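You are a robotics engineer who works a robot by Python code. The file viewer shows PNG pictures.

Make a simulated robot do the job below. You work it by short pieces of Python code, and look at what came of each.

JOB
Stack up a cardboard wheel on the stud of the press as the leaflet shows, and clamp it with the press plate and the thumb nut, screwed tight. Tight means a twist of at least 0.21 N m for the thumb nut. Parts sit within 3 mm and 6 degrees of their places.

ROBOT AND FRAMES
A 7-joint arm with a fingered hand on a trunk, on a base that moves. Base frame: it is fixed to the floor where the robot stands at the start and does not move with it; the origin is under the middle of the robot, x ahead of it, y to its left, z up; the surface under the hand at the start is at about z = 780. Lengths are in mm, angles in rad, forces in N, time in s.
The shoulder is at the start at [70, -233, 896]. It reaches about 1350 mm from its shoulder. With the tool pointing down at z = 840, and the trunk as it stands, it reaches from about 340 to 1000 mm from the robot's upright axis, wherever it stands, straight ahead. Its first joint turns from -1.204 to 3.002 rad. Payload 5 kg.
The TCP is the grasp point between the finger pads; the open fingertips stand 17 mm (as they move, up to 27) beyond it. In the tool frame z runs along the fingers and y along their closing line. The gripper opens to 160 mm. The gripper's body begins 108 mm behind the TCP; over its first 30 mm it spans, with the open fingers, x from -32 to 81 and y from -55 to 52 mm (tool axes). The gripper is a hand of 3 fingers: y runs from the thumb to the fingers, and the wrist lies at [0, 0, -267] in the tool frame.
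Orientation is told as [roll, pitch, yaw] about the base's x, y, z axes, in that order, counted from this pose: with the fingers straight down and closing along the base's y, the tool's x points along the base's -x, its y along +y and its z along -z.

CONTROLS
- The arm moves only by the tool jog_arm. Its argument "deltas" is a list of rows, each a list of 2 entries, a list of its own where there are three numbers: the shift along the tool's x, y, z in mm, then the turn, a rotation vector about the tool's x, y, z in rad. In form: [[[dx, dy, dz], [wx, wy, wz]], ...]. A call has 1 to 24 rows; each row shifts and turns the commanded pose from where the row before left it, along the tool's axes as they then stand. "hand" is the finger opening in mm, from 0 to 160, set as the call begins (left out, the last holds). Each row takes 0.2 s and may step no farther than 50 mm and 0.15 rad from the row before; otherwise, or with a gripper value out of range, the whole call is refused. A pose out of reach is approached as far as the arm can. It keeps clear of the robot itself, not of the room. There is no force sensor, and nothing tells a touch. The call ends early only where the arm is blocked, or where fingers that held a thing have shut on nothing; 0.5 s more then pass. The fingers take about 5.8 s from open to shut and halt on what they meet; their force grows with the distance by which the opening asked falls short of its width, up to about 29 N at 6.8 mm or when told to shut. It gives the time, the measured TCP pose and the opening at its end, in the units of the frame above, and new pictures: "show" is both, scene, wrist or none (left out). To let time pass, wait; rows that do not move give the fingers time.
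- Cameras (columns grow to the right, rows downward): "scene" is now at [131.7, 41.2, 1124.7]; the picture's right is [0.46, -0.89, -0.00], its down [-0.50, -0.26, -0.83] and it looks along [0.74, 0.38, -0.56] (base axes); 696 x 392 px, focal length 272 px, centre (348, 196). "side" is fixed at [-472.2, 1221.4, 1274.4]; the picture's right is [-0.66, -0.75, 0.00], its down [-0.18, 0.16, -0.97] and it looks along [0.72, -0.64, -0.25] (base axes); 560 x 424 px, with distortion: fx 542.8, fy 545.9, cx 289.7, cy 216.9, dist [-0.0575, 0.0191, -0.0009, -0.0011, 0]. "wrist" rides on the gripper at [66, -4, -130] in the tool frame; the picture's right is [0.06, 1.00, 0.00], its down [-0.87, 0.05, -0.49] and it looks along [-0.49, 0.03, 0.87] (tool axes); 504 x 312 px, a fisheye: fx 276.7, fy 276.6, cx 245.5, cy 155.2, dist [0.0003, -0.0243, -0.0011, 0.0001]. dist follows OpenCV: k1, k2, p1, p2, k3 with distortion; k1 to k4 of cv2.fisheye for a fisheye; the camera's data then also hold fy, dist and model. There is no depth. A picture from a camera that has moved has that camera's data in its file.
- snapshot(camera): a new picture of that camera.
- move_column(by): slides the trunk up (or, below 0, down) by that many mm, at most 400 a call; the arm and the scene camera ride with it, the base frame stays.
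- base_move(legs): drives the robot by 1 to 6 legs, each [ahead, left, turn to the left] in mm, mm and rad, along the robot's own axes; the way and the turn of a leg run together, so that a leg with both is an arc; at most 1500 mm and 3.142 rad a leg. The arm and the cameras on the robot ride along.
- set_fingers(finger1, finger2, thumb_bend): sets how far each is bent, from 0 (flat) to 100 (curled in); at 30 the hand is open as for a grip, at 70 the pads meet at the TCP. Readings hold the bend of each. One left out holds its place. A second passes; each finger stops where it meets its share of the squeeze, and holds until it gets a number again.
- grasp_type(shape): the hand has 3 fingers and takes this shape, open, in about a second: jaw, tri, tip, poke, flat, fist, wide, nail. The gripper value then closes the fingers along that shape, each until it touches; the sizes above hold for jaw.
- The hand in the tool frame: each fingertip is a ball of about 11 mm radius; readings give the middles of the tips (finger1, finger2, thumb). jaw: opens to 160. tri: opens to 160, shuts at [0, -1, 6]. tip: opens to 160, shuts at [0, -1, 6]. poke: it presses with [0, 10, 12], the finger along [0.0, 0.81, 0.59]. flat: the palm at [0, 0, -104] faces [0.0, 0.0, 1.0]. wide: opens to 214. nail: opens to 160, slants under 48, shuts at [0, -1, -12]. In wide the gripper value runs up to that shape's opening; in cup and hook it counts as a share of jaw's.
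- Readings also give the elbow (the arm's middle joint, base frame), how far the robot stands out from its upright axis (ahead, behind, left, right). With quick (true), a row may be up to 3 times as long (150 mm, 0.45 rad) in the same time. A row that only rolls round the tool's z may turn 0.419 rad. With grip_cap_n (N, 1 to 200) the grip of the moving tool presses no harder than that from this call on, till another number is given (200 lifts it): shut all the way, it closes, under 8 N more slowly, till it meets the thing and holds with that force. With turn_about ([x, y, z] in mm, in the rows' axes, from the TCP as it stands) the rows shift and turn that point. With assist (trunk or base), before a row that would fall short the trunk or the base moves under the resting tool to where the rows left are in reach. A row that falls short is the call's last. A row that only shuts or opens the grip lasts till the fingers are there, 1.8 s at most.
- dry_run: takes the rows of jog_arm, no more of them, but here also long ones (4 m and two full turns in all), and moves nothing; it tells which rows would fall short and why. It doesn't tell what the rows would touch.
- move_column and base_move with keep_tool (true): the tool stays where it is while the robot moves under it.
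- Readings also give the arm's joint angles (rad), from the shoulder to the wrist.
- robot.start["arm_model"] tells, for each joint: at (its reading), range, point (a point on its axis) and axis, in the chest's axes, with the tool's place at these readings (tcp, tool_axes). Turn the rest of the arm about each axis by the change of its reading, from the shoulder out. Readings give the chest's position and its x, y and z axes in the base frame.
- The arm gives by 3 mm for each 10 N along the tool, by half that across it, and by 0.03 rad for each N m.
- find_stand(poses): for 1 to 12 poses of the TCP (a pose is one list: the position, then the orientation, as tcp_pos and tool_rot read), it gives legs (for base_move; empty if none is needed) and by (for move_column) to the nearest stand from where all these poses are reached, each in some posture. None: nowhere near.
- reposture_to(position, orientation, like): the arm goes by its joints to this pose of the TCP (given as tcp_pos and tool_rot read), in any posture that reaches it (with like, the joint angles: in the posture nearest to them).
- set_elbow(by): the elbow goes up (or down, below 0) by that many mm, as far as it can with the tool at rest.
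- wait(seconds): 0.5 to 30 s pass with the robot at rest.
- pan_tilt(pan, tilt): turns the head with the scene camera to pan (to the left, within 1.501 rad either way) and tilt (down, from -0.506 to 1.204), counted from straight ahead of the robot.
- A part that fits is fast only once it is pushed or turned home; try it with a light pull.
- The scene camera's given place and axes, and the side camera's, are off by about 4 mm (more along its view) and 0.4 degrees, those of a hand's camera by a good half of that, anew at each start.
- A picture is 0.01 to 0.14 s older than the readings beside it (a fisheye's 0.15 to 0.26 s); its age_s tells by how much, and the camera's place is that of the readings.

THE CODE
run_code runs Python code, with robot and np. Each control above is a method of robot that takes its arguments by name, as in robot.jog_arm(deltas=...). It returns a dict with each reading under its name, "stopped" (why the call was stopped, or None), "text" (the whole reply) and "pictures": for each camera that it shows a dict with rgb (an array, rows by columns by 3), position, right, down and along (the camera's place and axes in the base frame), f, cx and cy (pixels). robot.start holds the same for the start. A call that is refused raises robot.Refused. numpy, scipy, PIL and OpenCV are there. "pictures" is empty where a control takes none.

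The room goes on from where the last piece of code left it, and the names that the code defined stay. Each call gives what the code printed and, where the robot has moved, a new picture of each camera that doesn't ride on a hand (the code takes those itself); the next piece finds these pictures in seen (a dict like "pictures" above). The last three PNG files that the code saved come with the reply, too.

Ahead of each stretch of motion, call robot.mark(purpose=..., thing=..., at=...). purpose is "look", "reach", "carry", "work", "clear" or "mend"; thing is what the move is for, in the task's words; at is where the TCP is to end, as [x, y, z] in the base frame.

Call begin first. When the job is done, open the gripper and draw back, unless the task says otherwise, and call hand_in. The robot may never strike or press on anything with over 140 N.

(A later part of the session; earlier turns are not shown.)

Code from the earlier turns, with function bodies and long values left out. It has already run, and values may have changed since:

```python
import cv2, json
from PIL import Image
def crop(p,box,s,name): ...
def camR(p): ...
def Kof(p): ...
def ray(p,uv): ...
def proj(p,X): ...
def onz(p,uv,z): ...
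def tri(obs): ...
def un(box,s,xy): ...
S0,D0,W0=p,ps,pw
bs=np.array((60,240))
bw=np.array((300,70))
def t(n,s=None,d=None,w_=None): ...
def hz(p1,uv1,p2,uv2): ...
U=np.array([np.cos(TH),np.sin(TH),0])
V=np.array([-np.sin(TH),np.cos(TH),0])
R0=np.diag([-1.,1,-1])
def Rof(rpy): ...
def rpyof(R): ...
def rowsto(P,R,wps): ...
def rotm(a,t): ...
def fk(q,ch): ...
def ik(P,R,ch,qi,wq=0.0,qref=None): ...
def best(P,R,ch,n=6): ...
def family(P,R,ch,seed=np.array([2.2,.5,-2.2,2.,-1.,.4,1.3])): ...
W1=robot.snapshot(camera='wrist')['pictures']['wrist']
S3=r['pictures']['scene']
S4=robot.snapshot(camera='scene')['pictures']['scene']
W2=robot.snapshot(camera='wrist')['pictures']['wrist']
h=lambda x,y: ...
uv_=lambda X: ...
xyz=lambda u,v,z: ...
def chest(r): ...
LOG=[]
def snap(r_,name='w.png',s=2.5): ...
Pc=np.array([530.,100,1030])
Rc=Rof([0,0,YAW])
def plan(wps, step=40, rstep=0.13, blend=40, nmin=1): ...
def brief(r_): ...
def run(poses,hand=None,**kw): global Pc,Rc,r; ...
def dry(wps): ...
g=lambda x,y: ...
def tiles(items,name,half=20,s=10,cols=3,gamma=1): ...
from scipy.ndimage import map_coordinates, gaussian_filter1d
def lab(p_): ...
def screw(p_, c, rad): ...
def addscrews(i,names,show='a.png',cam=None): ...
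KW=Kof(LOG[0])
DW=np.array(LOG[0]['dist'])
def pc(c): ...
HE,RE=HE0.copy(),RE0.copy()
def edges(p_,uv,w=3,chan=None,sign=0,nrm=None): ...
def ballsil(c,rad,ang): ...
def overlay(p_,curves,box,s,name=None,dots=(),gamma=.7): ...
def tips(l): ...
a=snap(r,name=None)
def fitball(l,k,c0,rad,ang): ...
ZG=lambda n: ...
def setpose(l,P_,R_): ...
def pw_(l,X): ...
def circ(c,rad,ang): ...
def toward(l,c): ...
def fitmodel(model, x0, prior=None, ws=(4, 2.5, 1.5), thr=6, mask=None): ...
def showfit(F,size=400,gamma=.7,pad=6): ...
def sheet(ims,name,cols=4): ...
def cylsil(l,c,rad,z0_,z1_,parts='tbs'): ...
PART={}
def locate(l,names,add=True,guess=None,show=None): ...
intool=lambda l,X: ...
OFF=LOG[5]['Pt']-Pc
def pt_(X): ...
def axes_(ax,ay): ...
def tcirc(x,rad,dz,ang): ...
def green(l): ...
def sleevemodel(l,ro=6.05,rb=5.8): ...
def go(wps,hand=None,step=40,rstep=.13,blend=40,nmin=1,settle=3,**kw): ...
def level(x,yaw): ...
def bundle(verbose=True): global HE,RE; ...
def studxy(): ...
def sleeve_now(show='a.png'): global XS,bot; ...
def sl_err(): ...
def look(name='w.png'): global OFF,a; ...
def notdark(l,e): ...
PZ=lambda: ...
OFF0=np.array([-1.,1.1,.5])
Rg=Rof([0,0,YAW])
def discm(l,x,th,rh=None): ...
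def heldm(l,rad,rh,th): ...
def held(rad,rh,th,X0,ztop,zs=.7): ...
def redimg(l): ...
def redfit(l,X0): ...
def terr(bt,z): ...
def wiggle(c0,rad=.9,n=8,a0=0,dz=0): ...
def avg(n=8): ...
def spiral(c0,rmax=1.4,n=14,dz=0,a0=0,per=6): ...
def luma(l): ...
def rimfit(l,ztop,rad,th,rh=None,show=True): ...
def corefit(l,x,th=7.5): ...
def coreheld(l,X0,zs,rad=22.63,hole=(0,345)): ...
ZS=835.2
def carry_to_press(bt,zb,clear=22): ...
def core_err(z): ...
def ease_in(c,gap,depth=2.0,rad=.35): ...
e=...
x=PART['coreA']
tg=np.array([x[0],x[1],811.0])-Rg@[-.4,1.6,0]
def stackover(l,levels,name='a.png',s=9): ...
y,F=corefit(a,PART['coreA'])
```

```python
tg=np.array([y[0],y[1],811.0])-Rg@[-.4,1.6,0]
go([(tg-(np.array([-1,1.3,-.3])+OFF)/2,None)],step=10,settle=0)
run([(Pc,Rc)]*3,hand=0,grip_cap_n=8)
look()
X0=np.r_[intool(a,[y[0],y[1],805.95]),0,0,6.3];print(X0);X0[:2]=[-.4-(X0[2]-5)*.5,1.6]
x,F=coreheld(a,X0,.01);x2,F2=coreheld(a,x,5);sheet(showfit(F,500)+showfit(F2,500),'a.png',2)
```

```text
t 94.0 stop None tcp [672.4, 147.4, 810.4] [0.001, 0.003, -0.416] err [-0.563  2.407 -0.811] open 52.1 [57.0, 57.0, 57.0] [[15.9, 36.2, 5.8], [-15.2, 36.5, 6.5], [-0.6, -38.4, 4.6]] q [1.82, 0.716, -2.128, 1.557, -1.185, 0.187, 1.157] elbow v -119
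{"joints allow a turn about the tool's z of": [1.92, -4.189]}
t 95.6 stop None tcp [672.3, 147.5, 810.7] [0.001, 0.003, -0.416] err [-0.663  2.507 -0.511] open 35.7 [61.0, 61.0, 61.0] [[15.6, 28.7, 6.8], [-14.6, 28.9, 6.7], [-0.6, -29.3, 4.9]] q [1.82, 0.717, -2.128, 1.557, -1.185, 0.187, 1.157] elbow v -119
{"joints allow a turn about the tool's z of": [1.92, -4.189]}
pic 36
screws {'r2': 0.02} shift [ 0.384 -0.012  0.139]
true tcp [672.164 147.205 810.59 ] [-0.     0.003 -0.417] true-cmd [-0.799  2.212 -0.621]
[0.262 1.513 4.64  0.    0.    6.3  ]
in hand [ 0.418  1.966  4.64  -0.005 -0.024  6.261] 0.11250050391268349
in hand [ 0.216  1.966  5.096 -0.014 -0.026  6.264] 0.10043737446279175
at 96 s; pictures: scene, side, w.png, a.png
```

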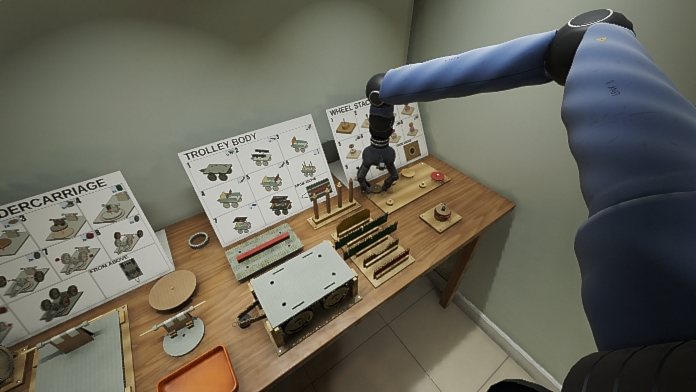

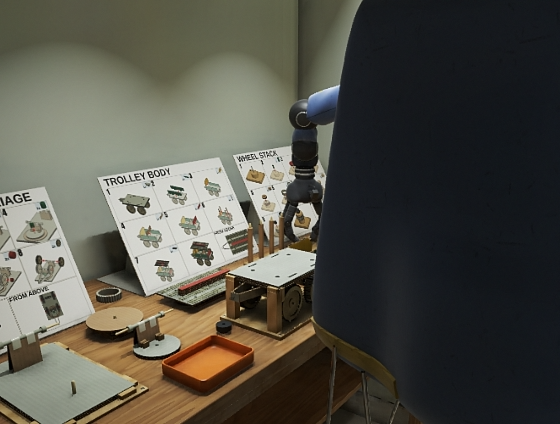

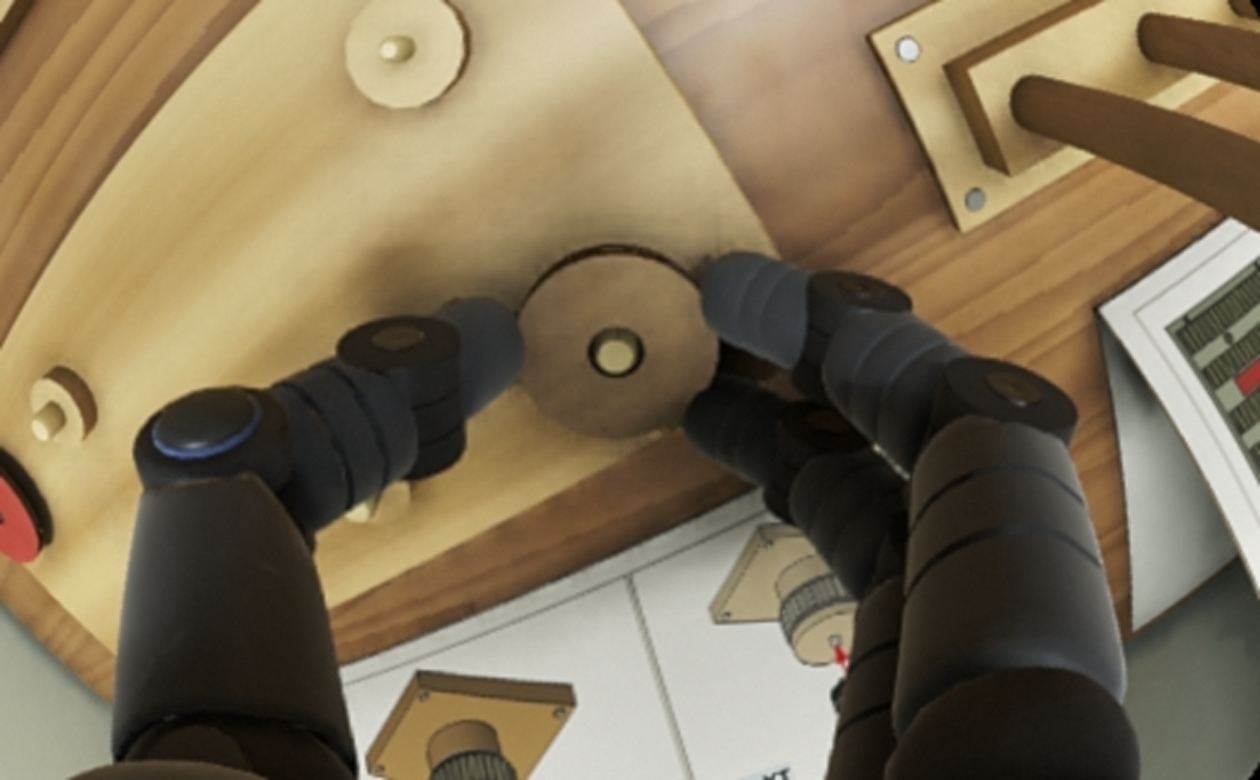

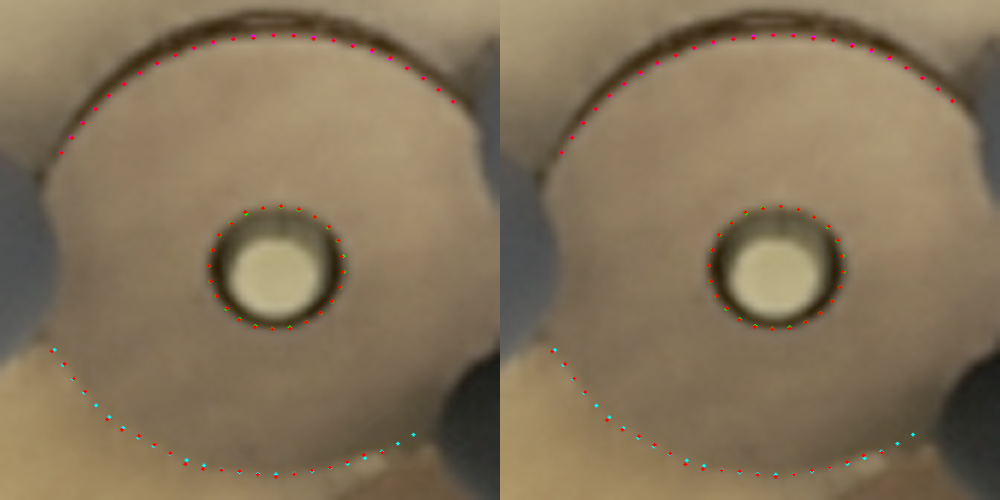

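```python
XC=(x+x2)/2;OFFP=np.array([-.8,1.2,-.2])
tg,po=carry_to_press(XC[:3]+[0,0,7.5],ZS+2)
robot.mark(purpose='carry',thing='the second core disc',at=tg.tolist())
run(po);look();d=core_err(ZS)
# where the sleeve's top lies now
l=LOG[33];S_,F,e=fitmodel(lambda x:[(m_,pw_(m_,circ(x[:3],x[3],toward(m_,x[:3])+np.linspace(-130,130,24)))) for m_ in (LOG[33],LOG[34])],[*studxy(),835.2,5.7],ws=(2,1.5,1));print('sleeve top',S_,studxy())
```

```text
t 100.3 stop None tcp [468.6, 5.8, 850.7] [0.001, 0.003, -0.416] err [-0.502  2.42   0.932] open 36.2 [61.0, 61.0, 61.0] [[15.3, 28.3, 6.0], [-14.9, 28.1, 6.2], [-0.6, -29.3, 4.9]] q [2.019, 1.164, -2.208, 1.939, -1.307, 0.077, 1.061] elbow v -206
{"joints allow a turn about the tool's z of": [1.92, -4.014]}
pic 37
screws {'p1': 0.08, 'p3': 0.08, 'p4': 0.16, 'b1': 0.0, 'r2': 0.14, 'k1': 0.09} shift [ 0.111 -1.018 -0.925]
true tcp [468.588   5.091 849.836] [-0.002  0.003 -0.417] true-cmd [-0.514  1.711  0.068]
in hand [ 0.366  1.627  4.868  0.002 -0.004  6.133] 0.10339545584812974
to target [-0.057 -0.215 -2.266]
  in tool axes [-0.041 -0.216  2.266]
sleeve top [468.198   6.57  835.058   5.785] [468.814   6.504]
at 100 s; pictures: scene, side, w.png, a.png
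```

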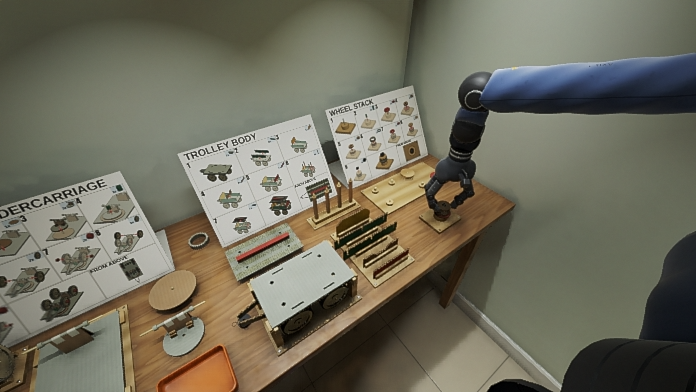

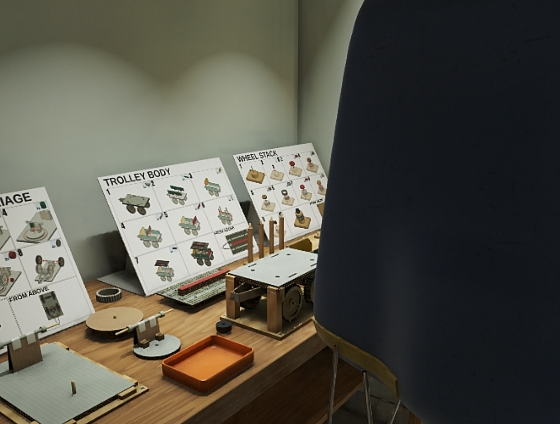

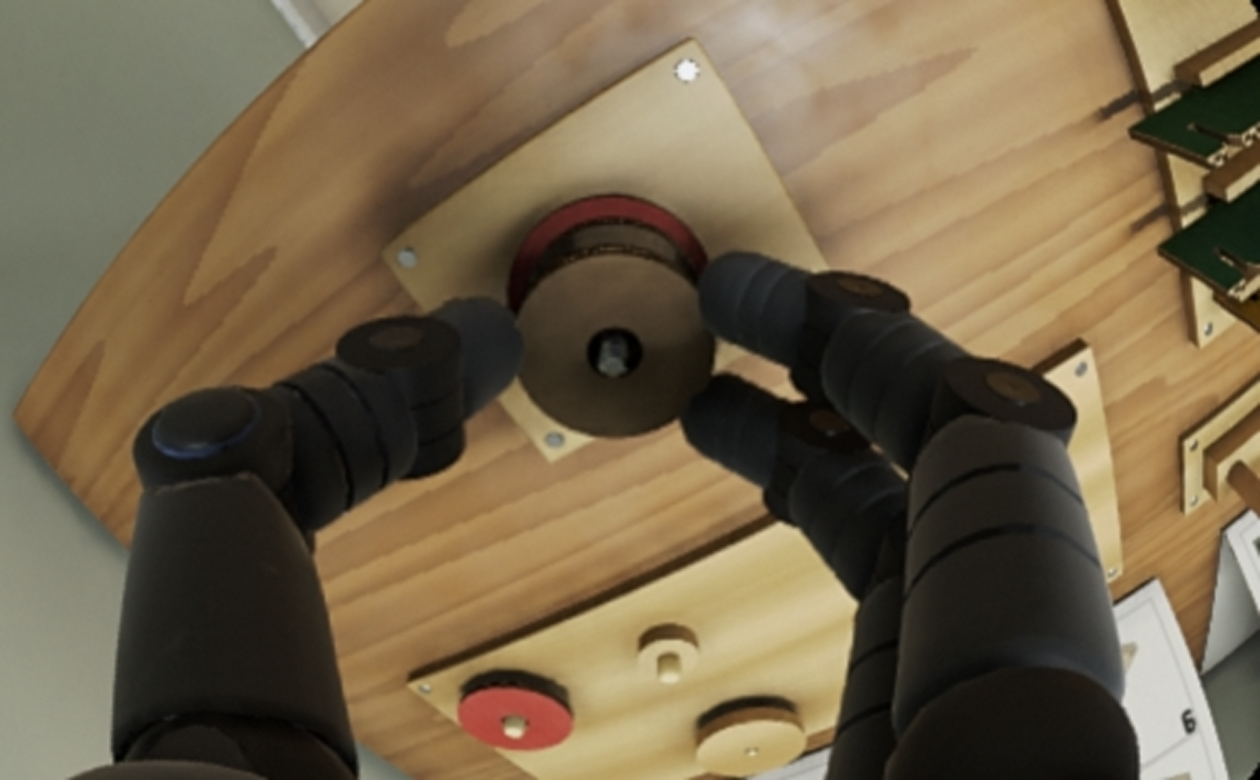

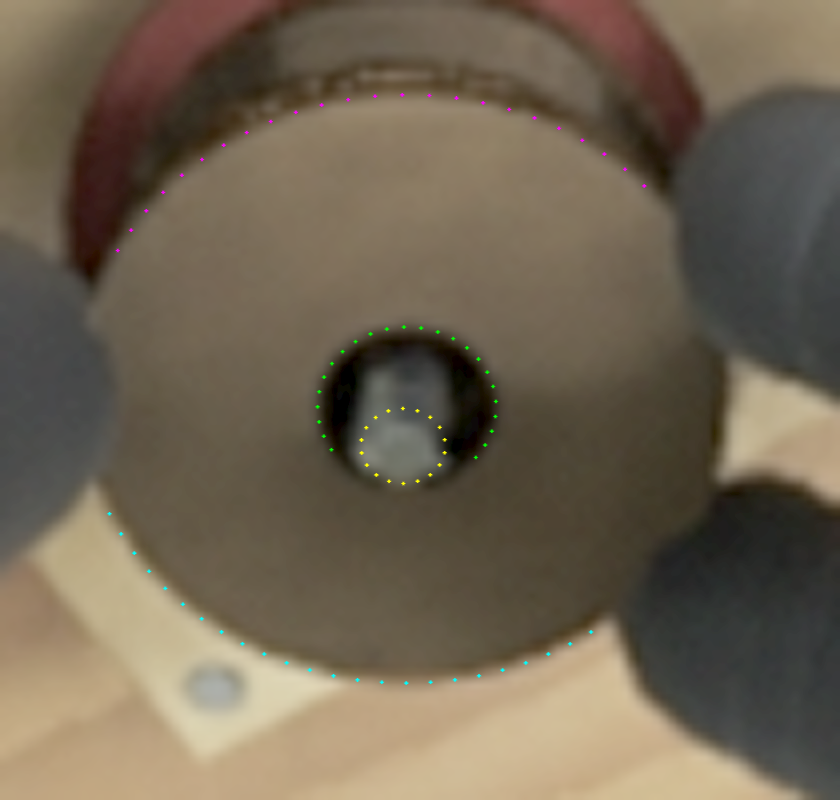

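```python
robot.mark(purpose='carry',thing='the second core disc',at=[468,5,835.5])
run(ease_in(np.array([-.35,0,0]),-d[2],depth=3.3,rad=.3))
look(None);d=core_err(ZS)
```

```text
t 102.4 stop None tcp [465.7, 5.5, 841.9] [-0.001, 0.004, -0.418] err [-3.052  2.12  -2.302] open 36.2 [61.0, 61.0, 61.0] [[15.3, 28.3, 6.0], [-14.9, 28.1, 6.2], [-0.6, -29.3, 4.9]] q [2.009, 1.166, -2.208, 1.939, -1.299, 0.068, 1.061] elbow v -211
{"joints allow a turn about the tool's z of": [1.92, -4.014]}
pic 38
screws {'p1': 0.08, 'p3': 0.07, 'p4': 0.05, 'b1': 0.19, 'r2': 0.05, 'k1': 0.01} shift [ 1.161 -0.998  1.551]
true tcp [467.839   4.7   844.158] [-0.002  0.002 -0.417] true-cmd [-0.913  1.32  -0.044]
in hand [ 0.374  1.626  4.868  0.002 -0.005  6.165] 0.1027542833928664
to target [0.699 0.181 3.413]
  in tool axes [-0.557  0.44  -3.415]
at 102 s; pictures: scene, side, a.png
```

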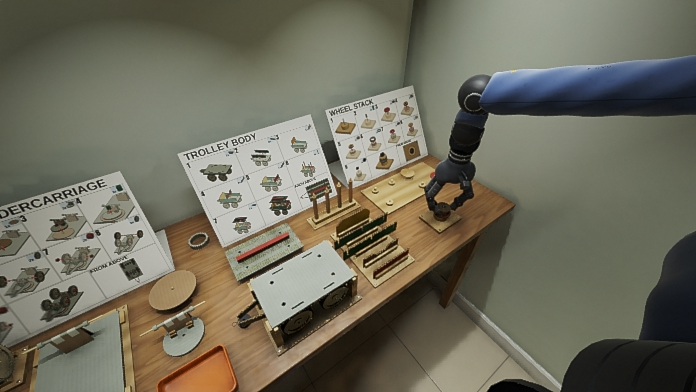

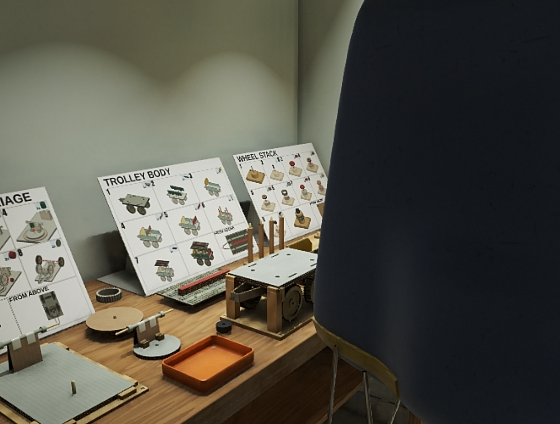

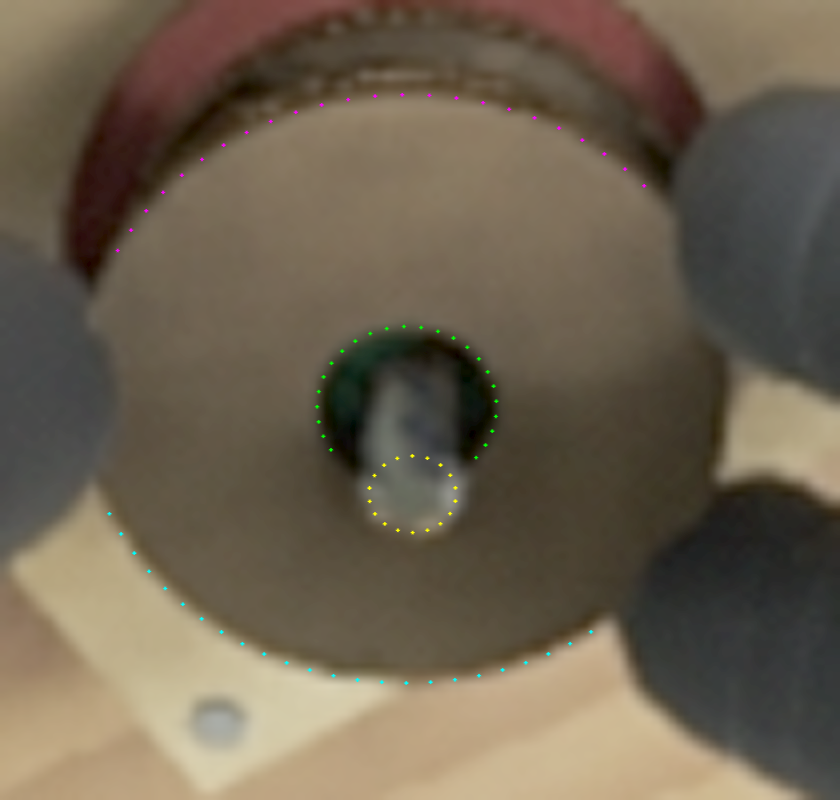

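```python
go([(np.r_[Pc[:2]+[.5,.1],835.7],None)],step=5,settle=0)
robot.mark(purpose='clear',thing='the second core disc',at=[469,4,890])
run([(Pc,Rc)],hand=52)
look()
obs=[(D0,un(bs,5,(244,260))),(W0,un(bw,6,(326,899))),(S3,h(292,284)),(S4,h(399,476)),(W1,h(361,483))]
X,e=tri(obs);print(X,uv_(X),e)
tiles([(p_,uv) for p_,uv in obs]+[(W2,proj(W2,X))],'a.png',half=22,s=9)
for n,o in dict(B_bl=[(W1,h(314,452)),(W0,h(674,406)),(S3,h(355,303))],B_tl=[(D0,(97,177)),(S3,h(216,8)),(S4,h(360,305))],U_br=[(W1,h(398,438)),(S3,h(207,340)),(D0,un(bs,5,(175,365)))],U_tr=[(D0,(45,186)),(S3,h(28,20)),(S4,h(246,340))],B_back=[(W1,h(361,531)),(D0,un(bs,5,(186,197)))],bigdisc=[(W1,h(382,404)),(D0,un(bs,5,(273,385))),(S3,h(186,371))]).items():
    X_,e=tri(o);print(n,uv_(X_),e)
```

```text
t 103.5 stop None tcp [468.6, 4.4, 835.6] [-0.004, 0.002, -0.416] err [-0.652  0.92  -0.1  ] open 36.9 [61.0, 61.0, 61.0] [[14.8, 27.9, 5.8], [-14.9, 28.1, 6.2], [-0.6, -29.3, 4.9]] q [1.993, 1.164, -2.208, 1.932, -1.288, 0.061, 1.058] elbow v -210
{"joints allow a turn about the tool's z of": [1.92, -4.014]}
t 104.6 stop None tcp [468.0, 4.3, 834.2] [-0.004, 0.002, -0.416] err [-1.252  0.82  -1.5  ] open 51.1 [57.0, 57.0, 57.0] [[14.7, 35.5, 6.1], [-14.6, 36.2, 6.0], [-0.3, -38.4, 4.0]] q [1.993, 1.164, -2.208, 1.932, -1.286, 0.059, 1.058] elbow v -204
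{"joints allow a turn about the tool's z of": [1.92, -4.014]}
pic 39
screws {'p1': 0.07, 'p3': 0.16, 'p4': 0.07, 'b1': 0.08, 'r2': 0.08, 'k1': 0.16} shift [ 0.074 -0.311 -0.067]
true tcp [468.343   4.439 834.317] [-0.003  0.002 -0.417] true-cmd [-0.909  0.959 -1.383]
[679.433 756.971 796.025] [831.279 586.182 796.025] [array([1.18, 2.04]), array([0.52, 0.05]), array([-0.36, -0.67]), array([-0.18, -0.19]), array([-0.19,  0.87])]
B_bl [766.413 534.119 782.834] [array([-0.03,  0.36]), array([ 0.45, -0.12]), array([0.69, 0.28])]
B_tl [ 912.93   534.445 1047.103] [array([0.65, 2.36]), array([-0.56, -2.27]), array([-0.81, -0.65])]
U_br [761.083 672.175 793.141] [array([-0.09,  1.76]), array([-2.1 , -0.14]), array([1.9 , 2.22])]
U_tr [ 908.442  669.629 1047.052] [array([0.98, 2.78]), array([-0.94, -2.37]), array([-1.26, -0.92])]
B_back [943.726 539.036 792.567] [array([0.49, 0.21]), array([0.73, 0.02])]
bigdisc [684.773 680.159 808.869] [array([-0.18,  0.98]), array([1.1 , 1.71]), array([-1.66, -0.59])]
at 105 s; pictures: scene, side, w.png, a.png
```

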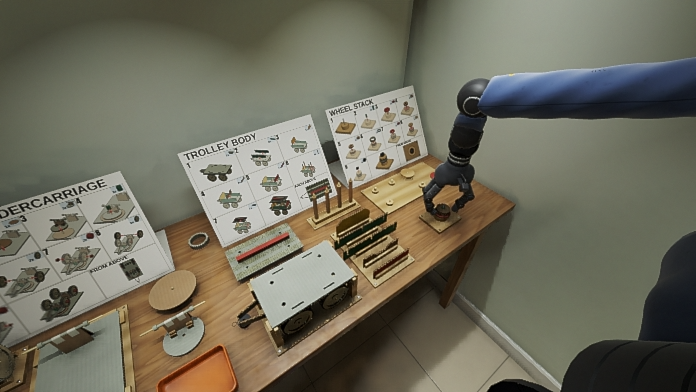

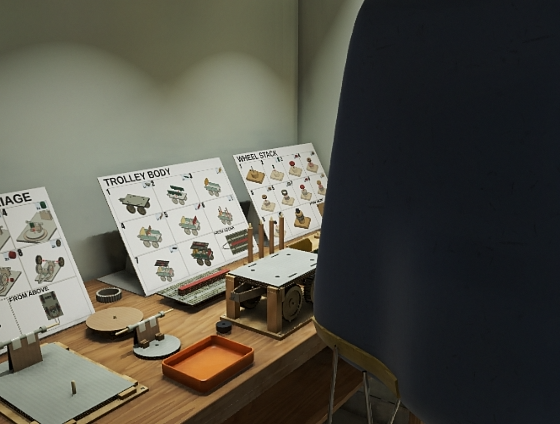

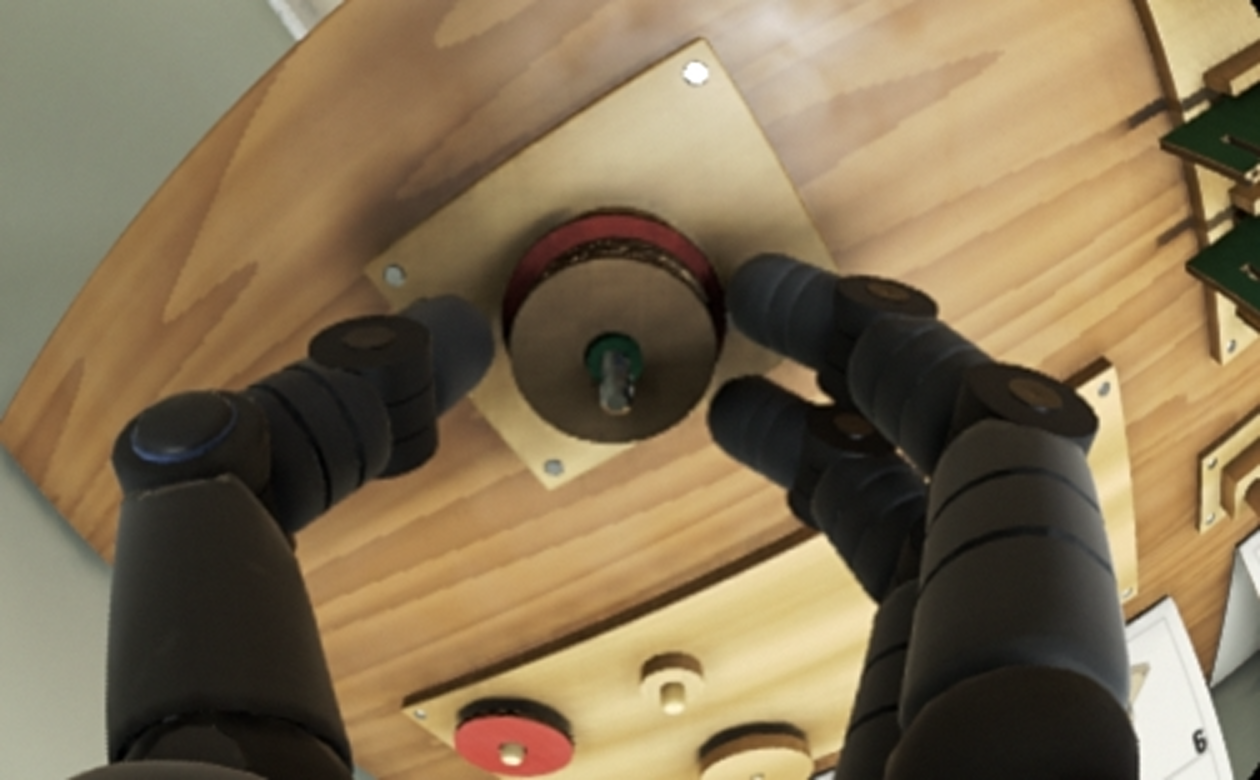

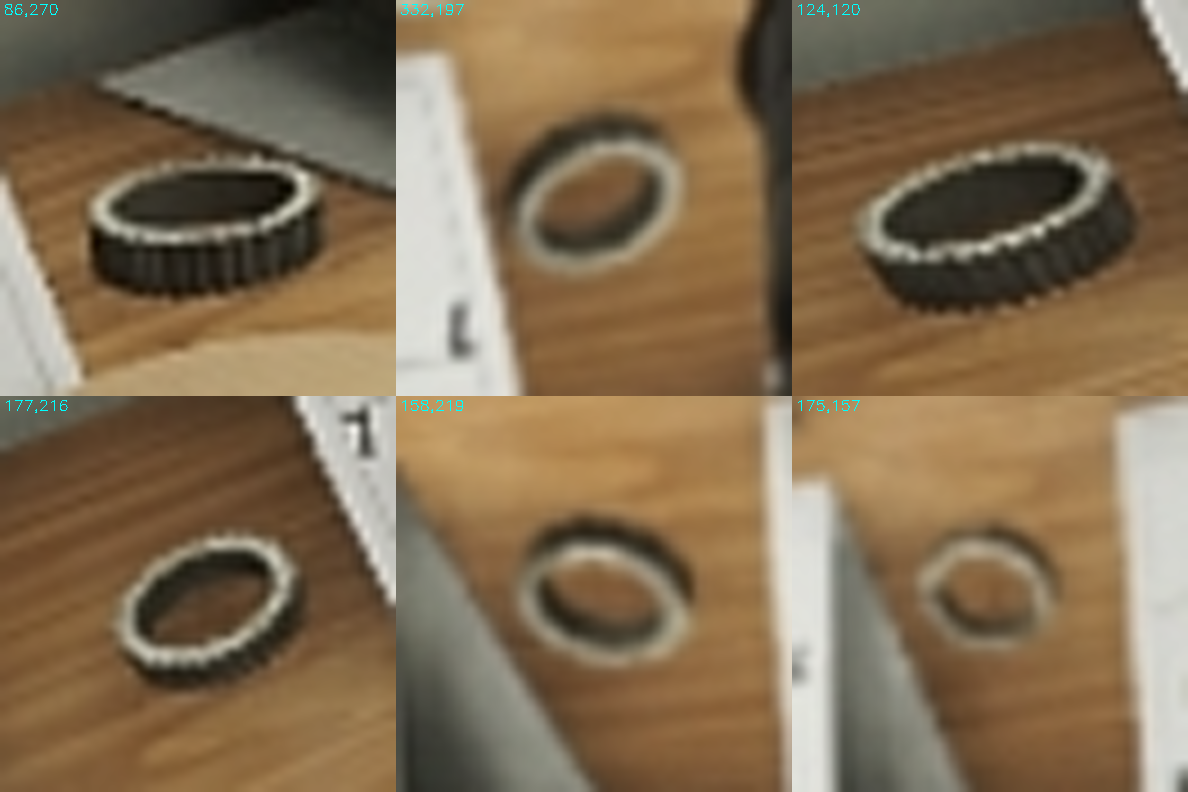

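```python
def ontool(uv,xp):
    n=cv2.fisheye.undistortPoints(np.array(uv,float).reshape(1,1,2),KW,DW).ravel();d=RE@np.r_[n,1];return HE+d*(xp-HE[0])/d[0]
print('thumb DIP,PIP',ontool(g(345,337),13),ontool(g(168,437),14),'finger DIP,PIP',ontool(g(912,297),26),ontool(g(1055,400),27))
print('at 36: thumb DIP,PIP',ontool(g(396,339),13),ontool(g(205,425),14),'finger DIP,PIP',ontool(g(856,290),26),ontool(g(1010,386),27))
def handballs(op,f2=None):
    B=[];s=(op-62.4)/2
    def cap(p1,p2,r1,r2,n=6):
        for t_ in np.linspace(0,1,n):B.append([*(np.array(p1)*(1-t_)+np.array(p2)*t_),r1*(1-t_)+r2*t_])
    ch_=[(0,-43-s,5.2),(0,-55-s,-14),(0,-72-s*.55,-56),(0,-40,-116)]
    for i,rr in enumerate([(12,14),(14,16),(16,15)]):cap(ch_[i],ch_[i+1],*rr)
    for x_ in (15,-15):
        ch_=[(x_,42+s,6),(x_,53+s,-14),(x_,60+s*.7,-52),(x_,38,-116)]
        for i,rr in enumerate([(10.5,12.5),(12.5,14),(14,14)]):cap(ch_[i],ch_[i+1],*rr)
    for z_ in (-135,-150):cap((0,-22,z_),(0,20,z_),35,35,4)
    cap((0,0,-175),(0,0,-230),36,40,5);B.append([0,0,-267,52])
    cap((30,-4,-160),(72,-4,-145),10,10,5);cap((71,-8,-139),(71,0,-139),17,17,2);cap((77,-8,-150),(77,0,-150),17,17,2)
    return np.array(B)
P_=np.array(robot.start['tcp_pos']);B=handballs(160);im=cv2.resize(D0['rgb'][0:130,295:415],None,fx=8,fy=8,interpolation=cv2.INTER_CUBIC);im=np.ascontiguousarray((255*(im/255.)**.5).astype(np.uint8));im0=im.copy()
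for b in B:
    X_=P_+R0@b[:3];c=(proj(D0,X_)-[295,0]+.5)*8;cv2.circle(im,tuple(c.astype(int).tolist()),int(b[3]*543/((X_-D0['position'])@D0['along'])*8),(0,255,255),1)
Image.fromarray(np.hstack([im0,im])).resize((1440,780)).save('a.png')
```

```text
thumb DIP,PIP [ 13.    -49.631 -19.893] [ 14.    -66.335 -57.996] finger DIP,PIP [ 26.     57.533 -14.633] [ 27.     66.189 -54.856]
at 36: thumb DIP,PIP [ 13.    -39.422 -19.811] [ 14.    -61.475 -53.911] finger DIP,PIP [ 26.     45.753 -14.008] [ 27.     59.292 -51.358]
at 105 s; pictures: a.png
```

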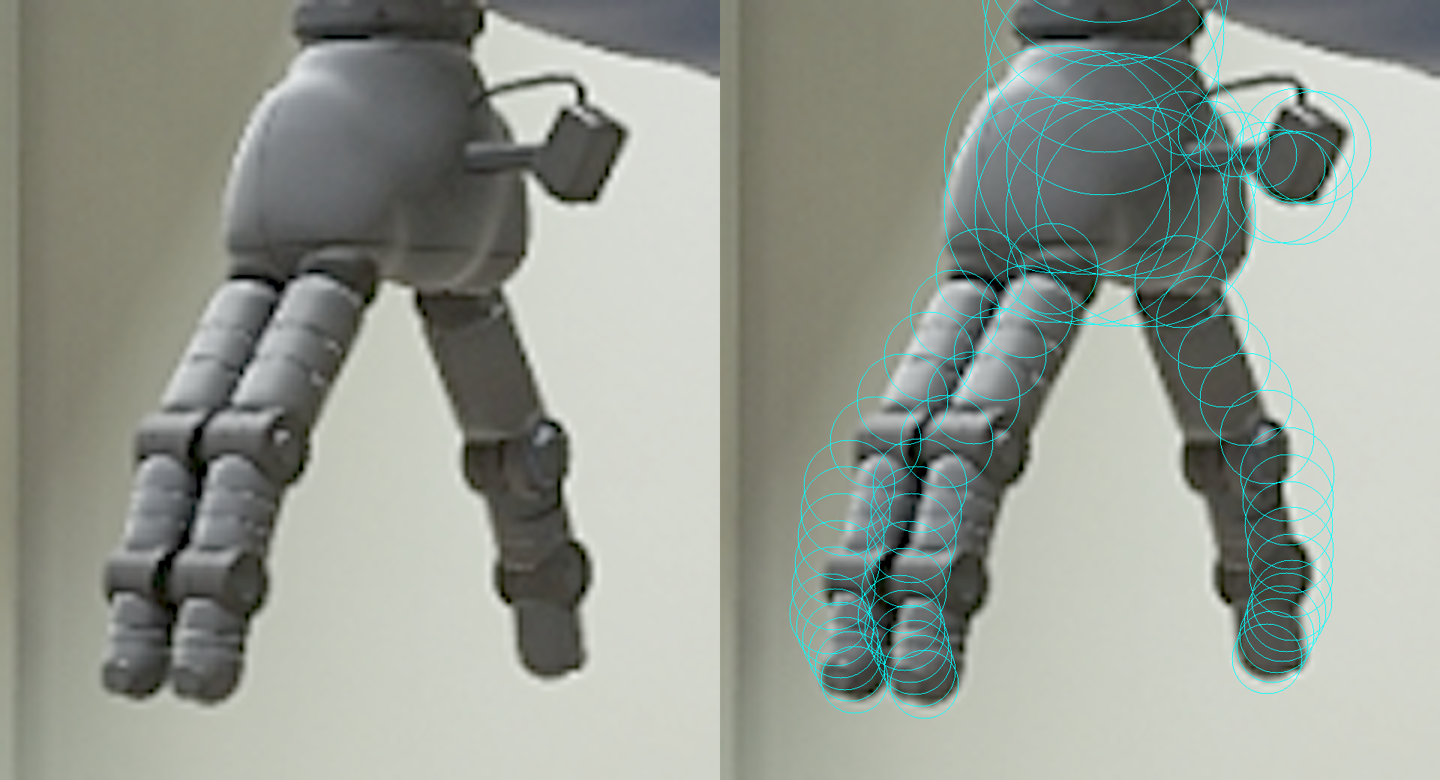

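```python
def rectd(X,o,e1,e2):
    l1,l2=np.linalg.norm(e1),np.linalg.norm(e2);d=X-o
    return np.linalg.norm(d-np.clip(d@e1/l1**2,0,1)[:,None]*e1-np.clip(d@e2/l2**2,0,1)[:,None]*e2,axis=1)
LEAF=[(xyz(760,535,782),xyz(153,0,265),xyz(0,-425,0)),(xyz(750,668,782),xyz(158,0,265),xyz(0,425,0)),(xyz(757,63,782),xyz(153,0,265),xyz(0,-425,0))]
def clear(P,R,op):
    B=handballs(op);X_=P+B[:,:3]@R.T;return [round((rectd(X_,*L_)-B[:,3]).min(),1) for L_ in LEAF]
TY=xyz(832,586,796)
for yaw in np.arange(-1.4,-.3,.12):
    R_=Rof([0,0,yaw]);print(round(yaw,2),clear(TY-R_@[0,1.6,0],R_,68),clear(TY+[0,0,25],R_,68),clear(TY+xyz(-50,12,40),R_,68),clear(TY+xyz(-100,12,70),R_,68),clear(TY+xyz(-150,12,110),R_,68))
```

```text
-1.4 [np.float64(15.1), np.float64(-4.6), np.float64(476.7)] [np.float64(15.5), np.float64(3.7), np.float64(478.4)] [np.float64(31.2), np.float64(43.8), np.float64(500.7)] [np.float64(39.3), np.float64(48.0), np.float64(504.0)] [np.float64(87.2), np.float64(86.8), np.float64(511.7)]
-1.28 [np.float64(17.0), np.float64(0.4), np.float64(476.5)] [np.float64(17.8), np.float64(10.1), np.float64(478.4)] [np.float64(37.5), np.float64(37.8), np.float64(500.7)] [np.float64(44.6), np.float64(42.2), np.float64(511.3)] [np.float64(89.1), np.float64(84.3), np.float64(518.0)]
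-1.16 [np.float64(17.5), np.float64(7.0), np.float64(476.3)] [np.float64(20.2), np.float64(17.2), np.float64(478.4)] [np.float64(43.9), np.float64(31.6), np.float64(500.7)] [np.float64(50.4), np.float64(37.1), np.float64(515.6)] [np.float64(92.1), np.float64(83.1), np.float64(524.6)]
-1.04 [np.float64(17.1), np.float64(14.3), np.float64(476.1)] [np.float64(21.4), np.float64(24.6), np.float64(478.4)] [np.float64(49.8), np.float64(25.7), np.float64(500.7)] [np.float64(55.6), np.float64(33.1), np.float64(514.1)] [np.float64(95.3), np.float64(83.0), np.float64(530.1)]
-0.92 [np.float64(11.3), np.float64(21.8), np.float64(476.0)] [np.float64(14.8), np.float64(32.1), np.float64(478.3)] [np.float64(48.5), np.float64(19.3), np.float64(496.8)] [np.float64(61.0), np.float64(30.6), np.float64(510.0)] [np.float64(98.9), np.float64(84.2), np.float64(527.7)]
-0.8 [np.float64(4.2), np.float64(29.4), np.float64(468.7)] [np.float64(8.1), np.float64(36.7), np.float64(470.2)] [np.float64(43.5), np.float64(13.6), np.float64(488.5)] [np.float64(66.5), np.float64(29.7), np.float64(501.9)] [np.float64(103.1), np.float64(85.1), np.float64(521.0)]
-0.68 [np.float64(-3.3), np.float64(35.6), np.float64(461.1)] [np.float64(1.7), np.float64(33.5), np.float64(462.7)] [np.float64(38.4), np.float64(7.2), np.float64(480.6)] [np.float64(72.2), np.float64(30.5), np.float64(493.7)] [np.float64(107.7), np.float64(83.4), np.float64(514.4)]
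-0.56 [np.float64(-10.3), np.float64(34.0), np.float64(454.1)] [np.float64(-4.7), np.float64(29.6), np.float64(455.8)] [np.float64(33.3), np.float64(1.7), np.float64(473.3)] [np.float64(77.7), np.float64(33.0), np.float64(486.0)] [np.float64(112.6), np.float64(82.9), np.float64(506.7)]
-0.44 [np.float64(-14.2), np.float64(32.0), np.float64(448.0)] [np.float64(-11.2), np.float64(26.2), np.float64(449.6)] [np.float64(28.2), np.float64(-1.3), np.float64(466.6)] [np.float64(80.2), np.float64(31.3), np.float64(478.8)] [np.float64(117.8), np.float64(83.6), np.float64(499.2)]
-0.32 [np.float64(-14.8), np.float64(28.8), np.float64(442.8)] [np.float64(-13.5), np.float64(22.5), np.float64(444.4)] [np.float64(23.2), np.float64(-1.5), np.float64(460.8)] [np.float64(75.5), np.float64(29.8), np.float64(472.3)] [np.float64(123.0), np.float64(85.4), np.float64(492.2)]
at 105 s; pictures: none, as the robot has not moved
```

```python
RT=Rof([0,0,-1.03])
wps=[(Pc+[0,0,55],None),(xyz(520,60,985),Rof([0,0,-.55])),(xyz(600,480,985),Rof([0,0,-.95])),(xyz(715,588,895),RT)]
dry(wps+[(xyz(790,588,835),None),(TY,None)])
po=plan(wps,step=45,blend=70);print(len(po),np.min([clear(p_,r_,68) for p_,r_ in po],0))
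print(np.array([uv_(p_) for p_,_ in po]).round(0))
```

```text
every row is in reach
fingertips at the last pose, as now bent (base frame): [[681.0, 797.0, 789.0], [708.0, 785.0, 789.0], [664.0, 723.0, 790.0]]
21 [ 63.2  59.7 254.8]
[[ 458. -101.  853.]
 [ 460.  -96.  886.]
 [ 472.  -66.  911.]
 [ 486.  -30.  932.]
 [ 499.    6.  954.]
 [ 512.   44.  971.]
 [ 523.   84.  981.]
 [ 533.  127.  985.]
 [ 541.  170.  985.]
 [ 549.  214.  985.]
 [ 558.  257.  985.]
 [ 566.  301.  985.]
 [ 574.  345.  985.]
 [ 582.  388.  985.]
 [ 591.  431.  984.]
 [ 606.  469.  977.]
 [ 627.  502.  964.]
 [ 653.  530.  943.]
 [ 681.  556.  921.]
 [ 704.  577.  904.]
 [ 715.  588.  895.]]
at 105 s; pictures: scene, side
```

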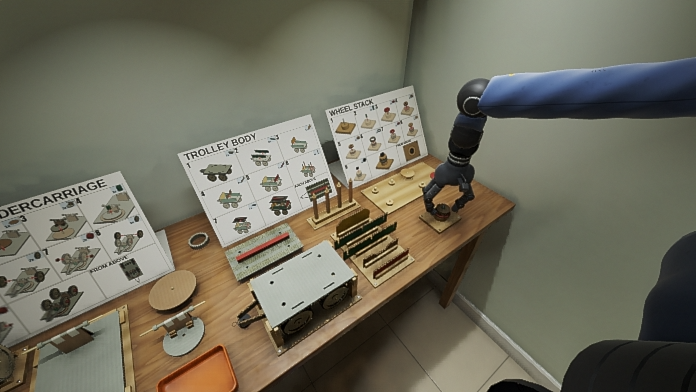

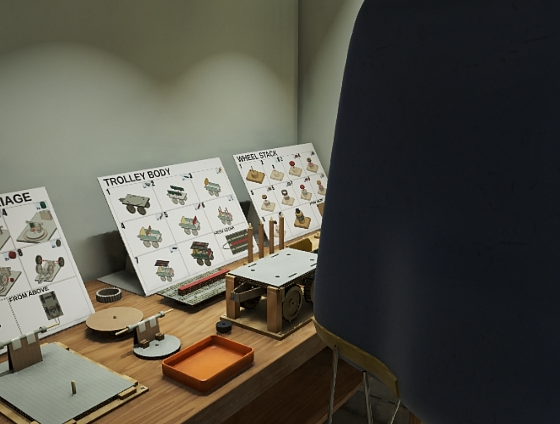

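```python
robot.mark(purpose='reach',thing='the tyre ring',at=TY.tolist())
run(po+[po[-1]]*3,hand=66)
look()
```

```text
t 109.9 stop None tcp [565.5, 733.0, 894.3] [-0.004, 0.002, -1.027] err [-0.183  0.217 -0.7  ] open 65.6 [54.0, 54.0, 54.0] [[14.7, 43.2, 5.8], [-15.1, 43.1, 5.6], [-0.3, -44.7, 4.3]] q [1.887, -0.033, -1.927, 1.63, -1.187, 0.293, 2.606] elbow v 229
{"joints allow a turn about the tool's z of": [0.349, -3.84]}
pic 40
true tcp [565.599 733.176 894.208] [-0.004  0.003 -1.027] true-cmd [-0.084  0.393 -0.792]
at 110 s; pictures: scene, side, w.png
```

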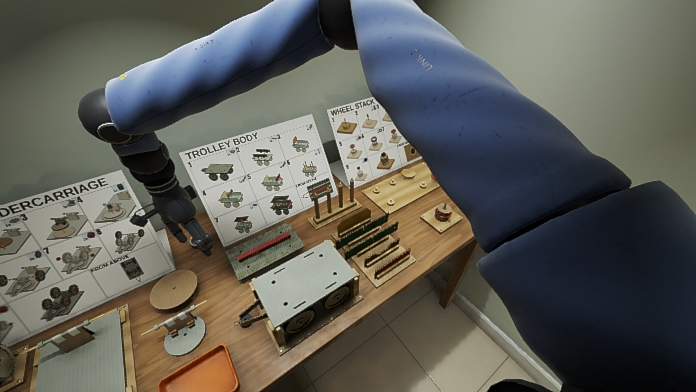

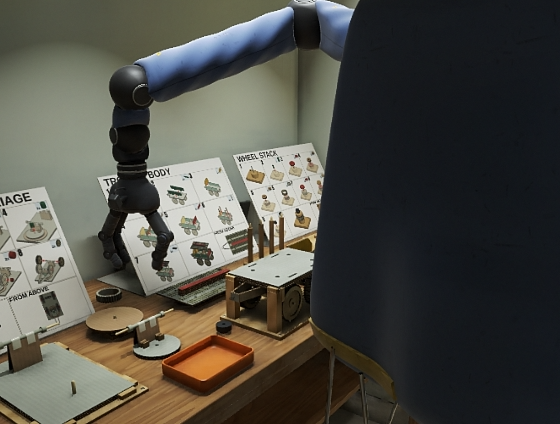

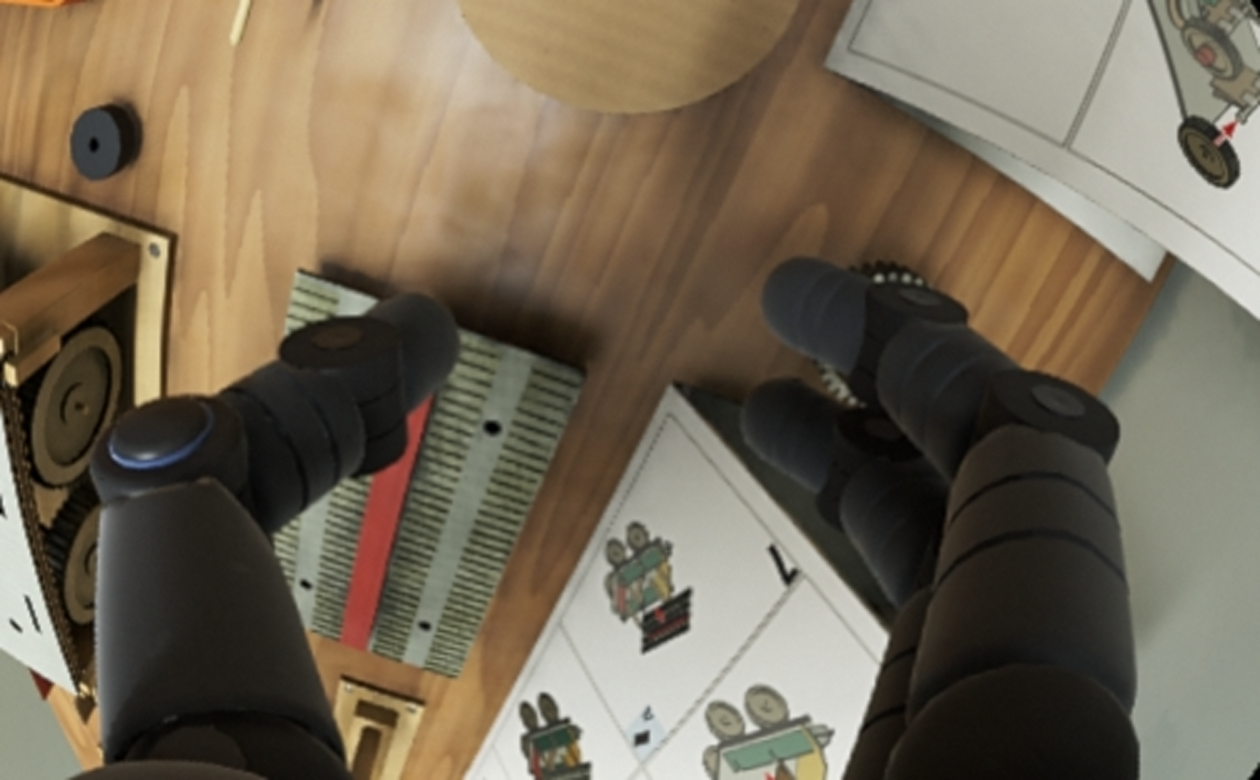

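```python
def onplane(cam,uv,L_):
    n=np.cross(L_[1],L_[2]);d=ray(cam,uv);return cam['position']+d*((L_[0]-cam['position'])@n)/(d@n)
eb=[uv_(onplane(a['cam'],g(*c),LEAF[0])) for c in [(672,384),(888,628)]];eu=[uv_(onplane(a['cam'],g(*c),LEAF[1])) for c in [(826,66),(1170,252),(1258,316)]];print(eb,eu)
print(uv_(onz(a['cam'],g(672,384),783)),uv_(onz(a['cam'],g(826,66),783)))
if max(e[1] for e in eb)<541 and min(e[1] for e in eu)>660:
    po=plan([(xyz(810,588,850),None)],step=25);print(np.min([clear(p_,r_,68) for p_,r_ in po],0))
    run(po+[po[-1]]*3);look()
```

```text
[array([761.71 , 536.828, 784.961]), array([825.867, 538.288, 896.083])] [array([758.303, 671.419, 795.925]), array([823.202, 671.15 , 904.776]), array([837.464, 671.934, 928.696])]
[762.277 535.89  783.   ] [762.031 672.516 783.   ]
[ 34.6  33.2 487. ]
t 111.8 stop None tcp [656.9, 755.5, 849.3] [-0.004, 0.002, -1.027] err [-1.385  1.508 -0.7  ] open 65.6 [54.0, 54.0, 54.0] [[14.7, 43.2, 5.8], [-15.1, 43.1, 5.6], [-0.3, -44.7, 4.3]] q [1.822, -0.138, -2.018, 1.33, -1.157, 0.353, 2.426] elbow v 284
{"joints allow a turn about the tool's z of": [0.698, -2.793]}
pic 41
true tcp [657.467 756.076 849.784] [-0.005  0.002 -1.027] true-cmd [-0.819  2.083 -0.216]
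at 112 s; pictures: scene, side, w.png
```

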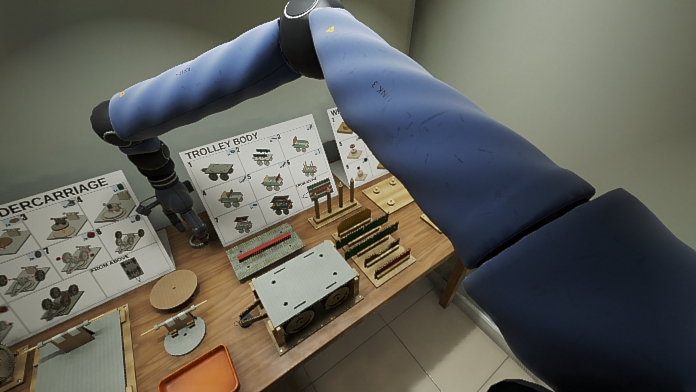

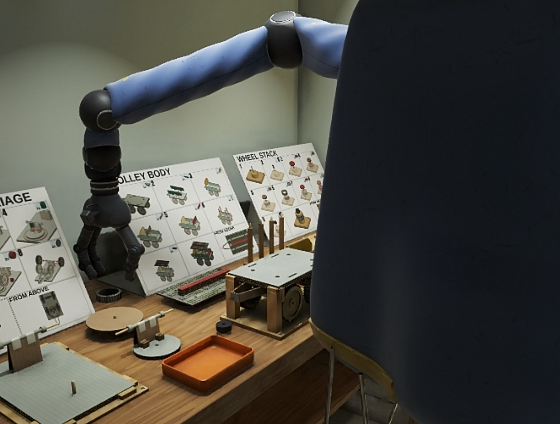

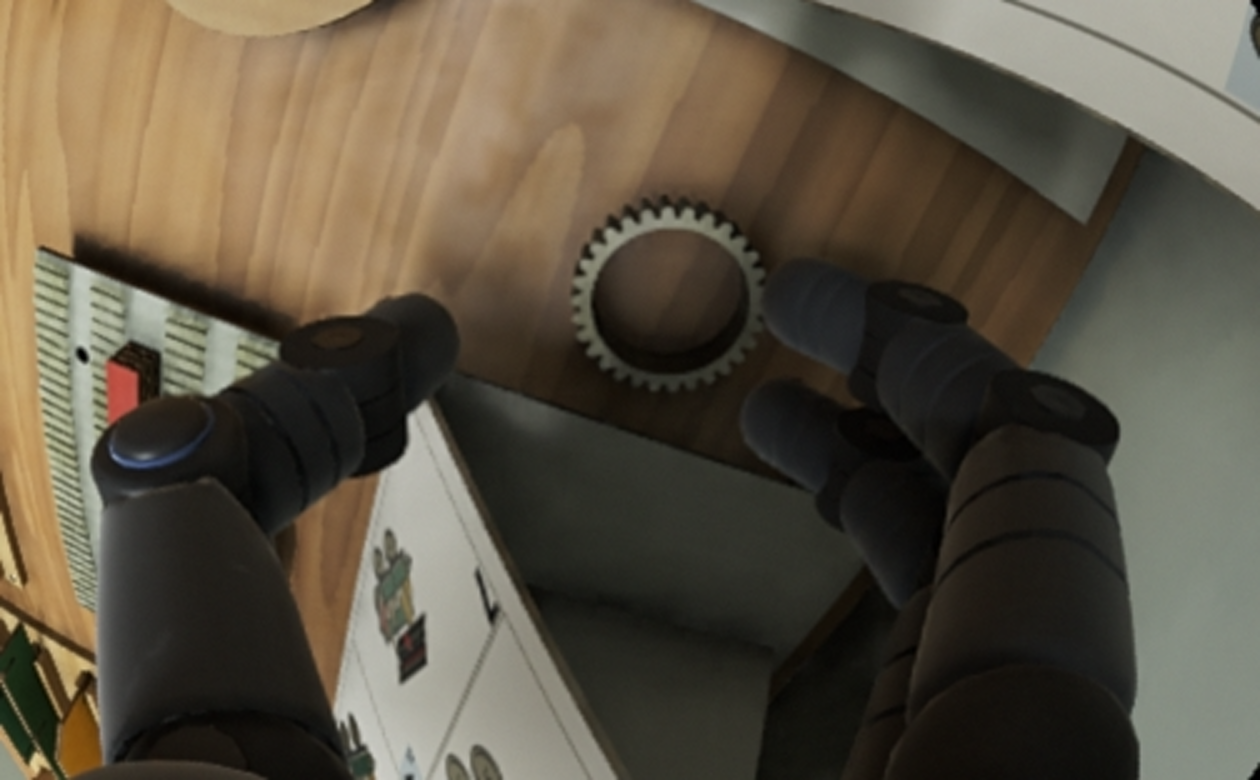

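```python
A0,A1=LOG[40],LOG[41]
for c0,c1 in [((818,203),(568,125)),((1152,280),(1088,222)),((300,269),(37,247))]: 
    X_,e=tri([(A0['cam'],g(*c0)),(A1['cam'],g(*c1))]);print(uv_(X_),e)
def plane_z(l0,l1,us,vs,zs):
    uu,vv=np.meshgrid(us,vs);out=[]
    for z_ in zs:
        X_=uu.reshape(-1,1)*U+vv.reshape(-1,1)*V+[0,0,z_];ims=[]
        for l in (l0,l1):
            c=pw_(l,X_);im=map_coordinates(np.log(l['rgb'].astype(float).mean(2)+5),[c[:,1],c[:,0]],order=1).reshape(uu.shape);im=cv2.GaussianBlur(im,(0,0),.8)-cv2.GaussianBlur(im,(0,0),4);ims.append(im/im.std())
        out.append((ims[0]*ims[1]).mean())
    return zs[int(np.argmax(out))],max(out)
print('table z',plane_z(A0,A1,np.arange(700,800.),np.arange(595,625.),np.arange(770,790,.25)))
ll=luma(a);t_=toward(a,TY)
def tym(x): return [(ll,pw_(a,circ([x[0],x[1],x[2]],x[3],np.arange(0,360,8.)))),(ll,pw_(a,circ([x[0],x[1],x[2]-x[4]],x[3],t_+np.linspace(125,235,20))))]
c=onz(a['cam'],g(671,300),795.5)
x,F,e=fitmodel(tym,[*c,23.5,15],prior=[9,9,.01,9,9],thr=3,ws=(3,2,1.5));print(x,uv_(x[:3]),e);TYF=x
overlay(a,[f_[1] for f_ in F]+[pw_(a,circ(x[:3],29.5,np.arange(0,360,8.)))],(220,70,320,165),9,'a.png',gamma=.55);
```

```text
[783.077 624.669 779.729] [array([-0.18,  0.55]), array([ 0.21, -0.73])]
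[960.642 673.972 775.868] [array([-0.02,  0.03]), array([ 0.02, -0.04])]
[613.368 539.186 804.654] [array([-0.11,  0.86]), array([ 0.1 , -0.88])]
table z (np.float64(779.75), np.float64(0.5660192798436658))
[676.881 759.185 795.5    23.16   15.233] [829.285 588.91  795.5  ] 0.09270487989291623
at 112 s; pictures: a.png
```

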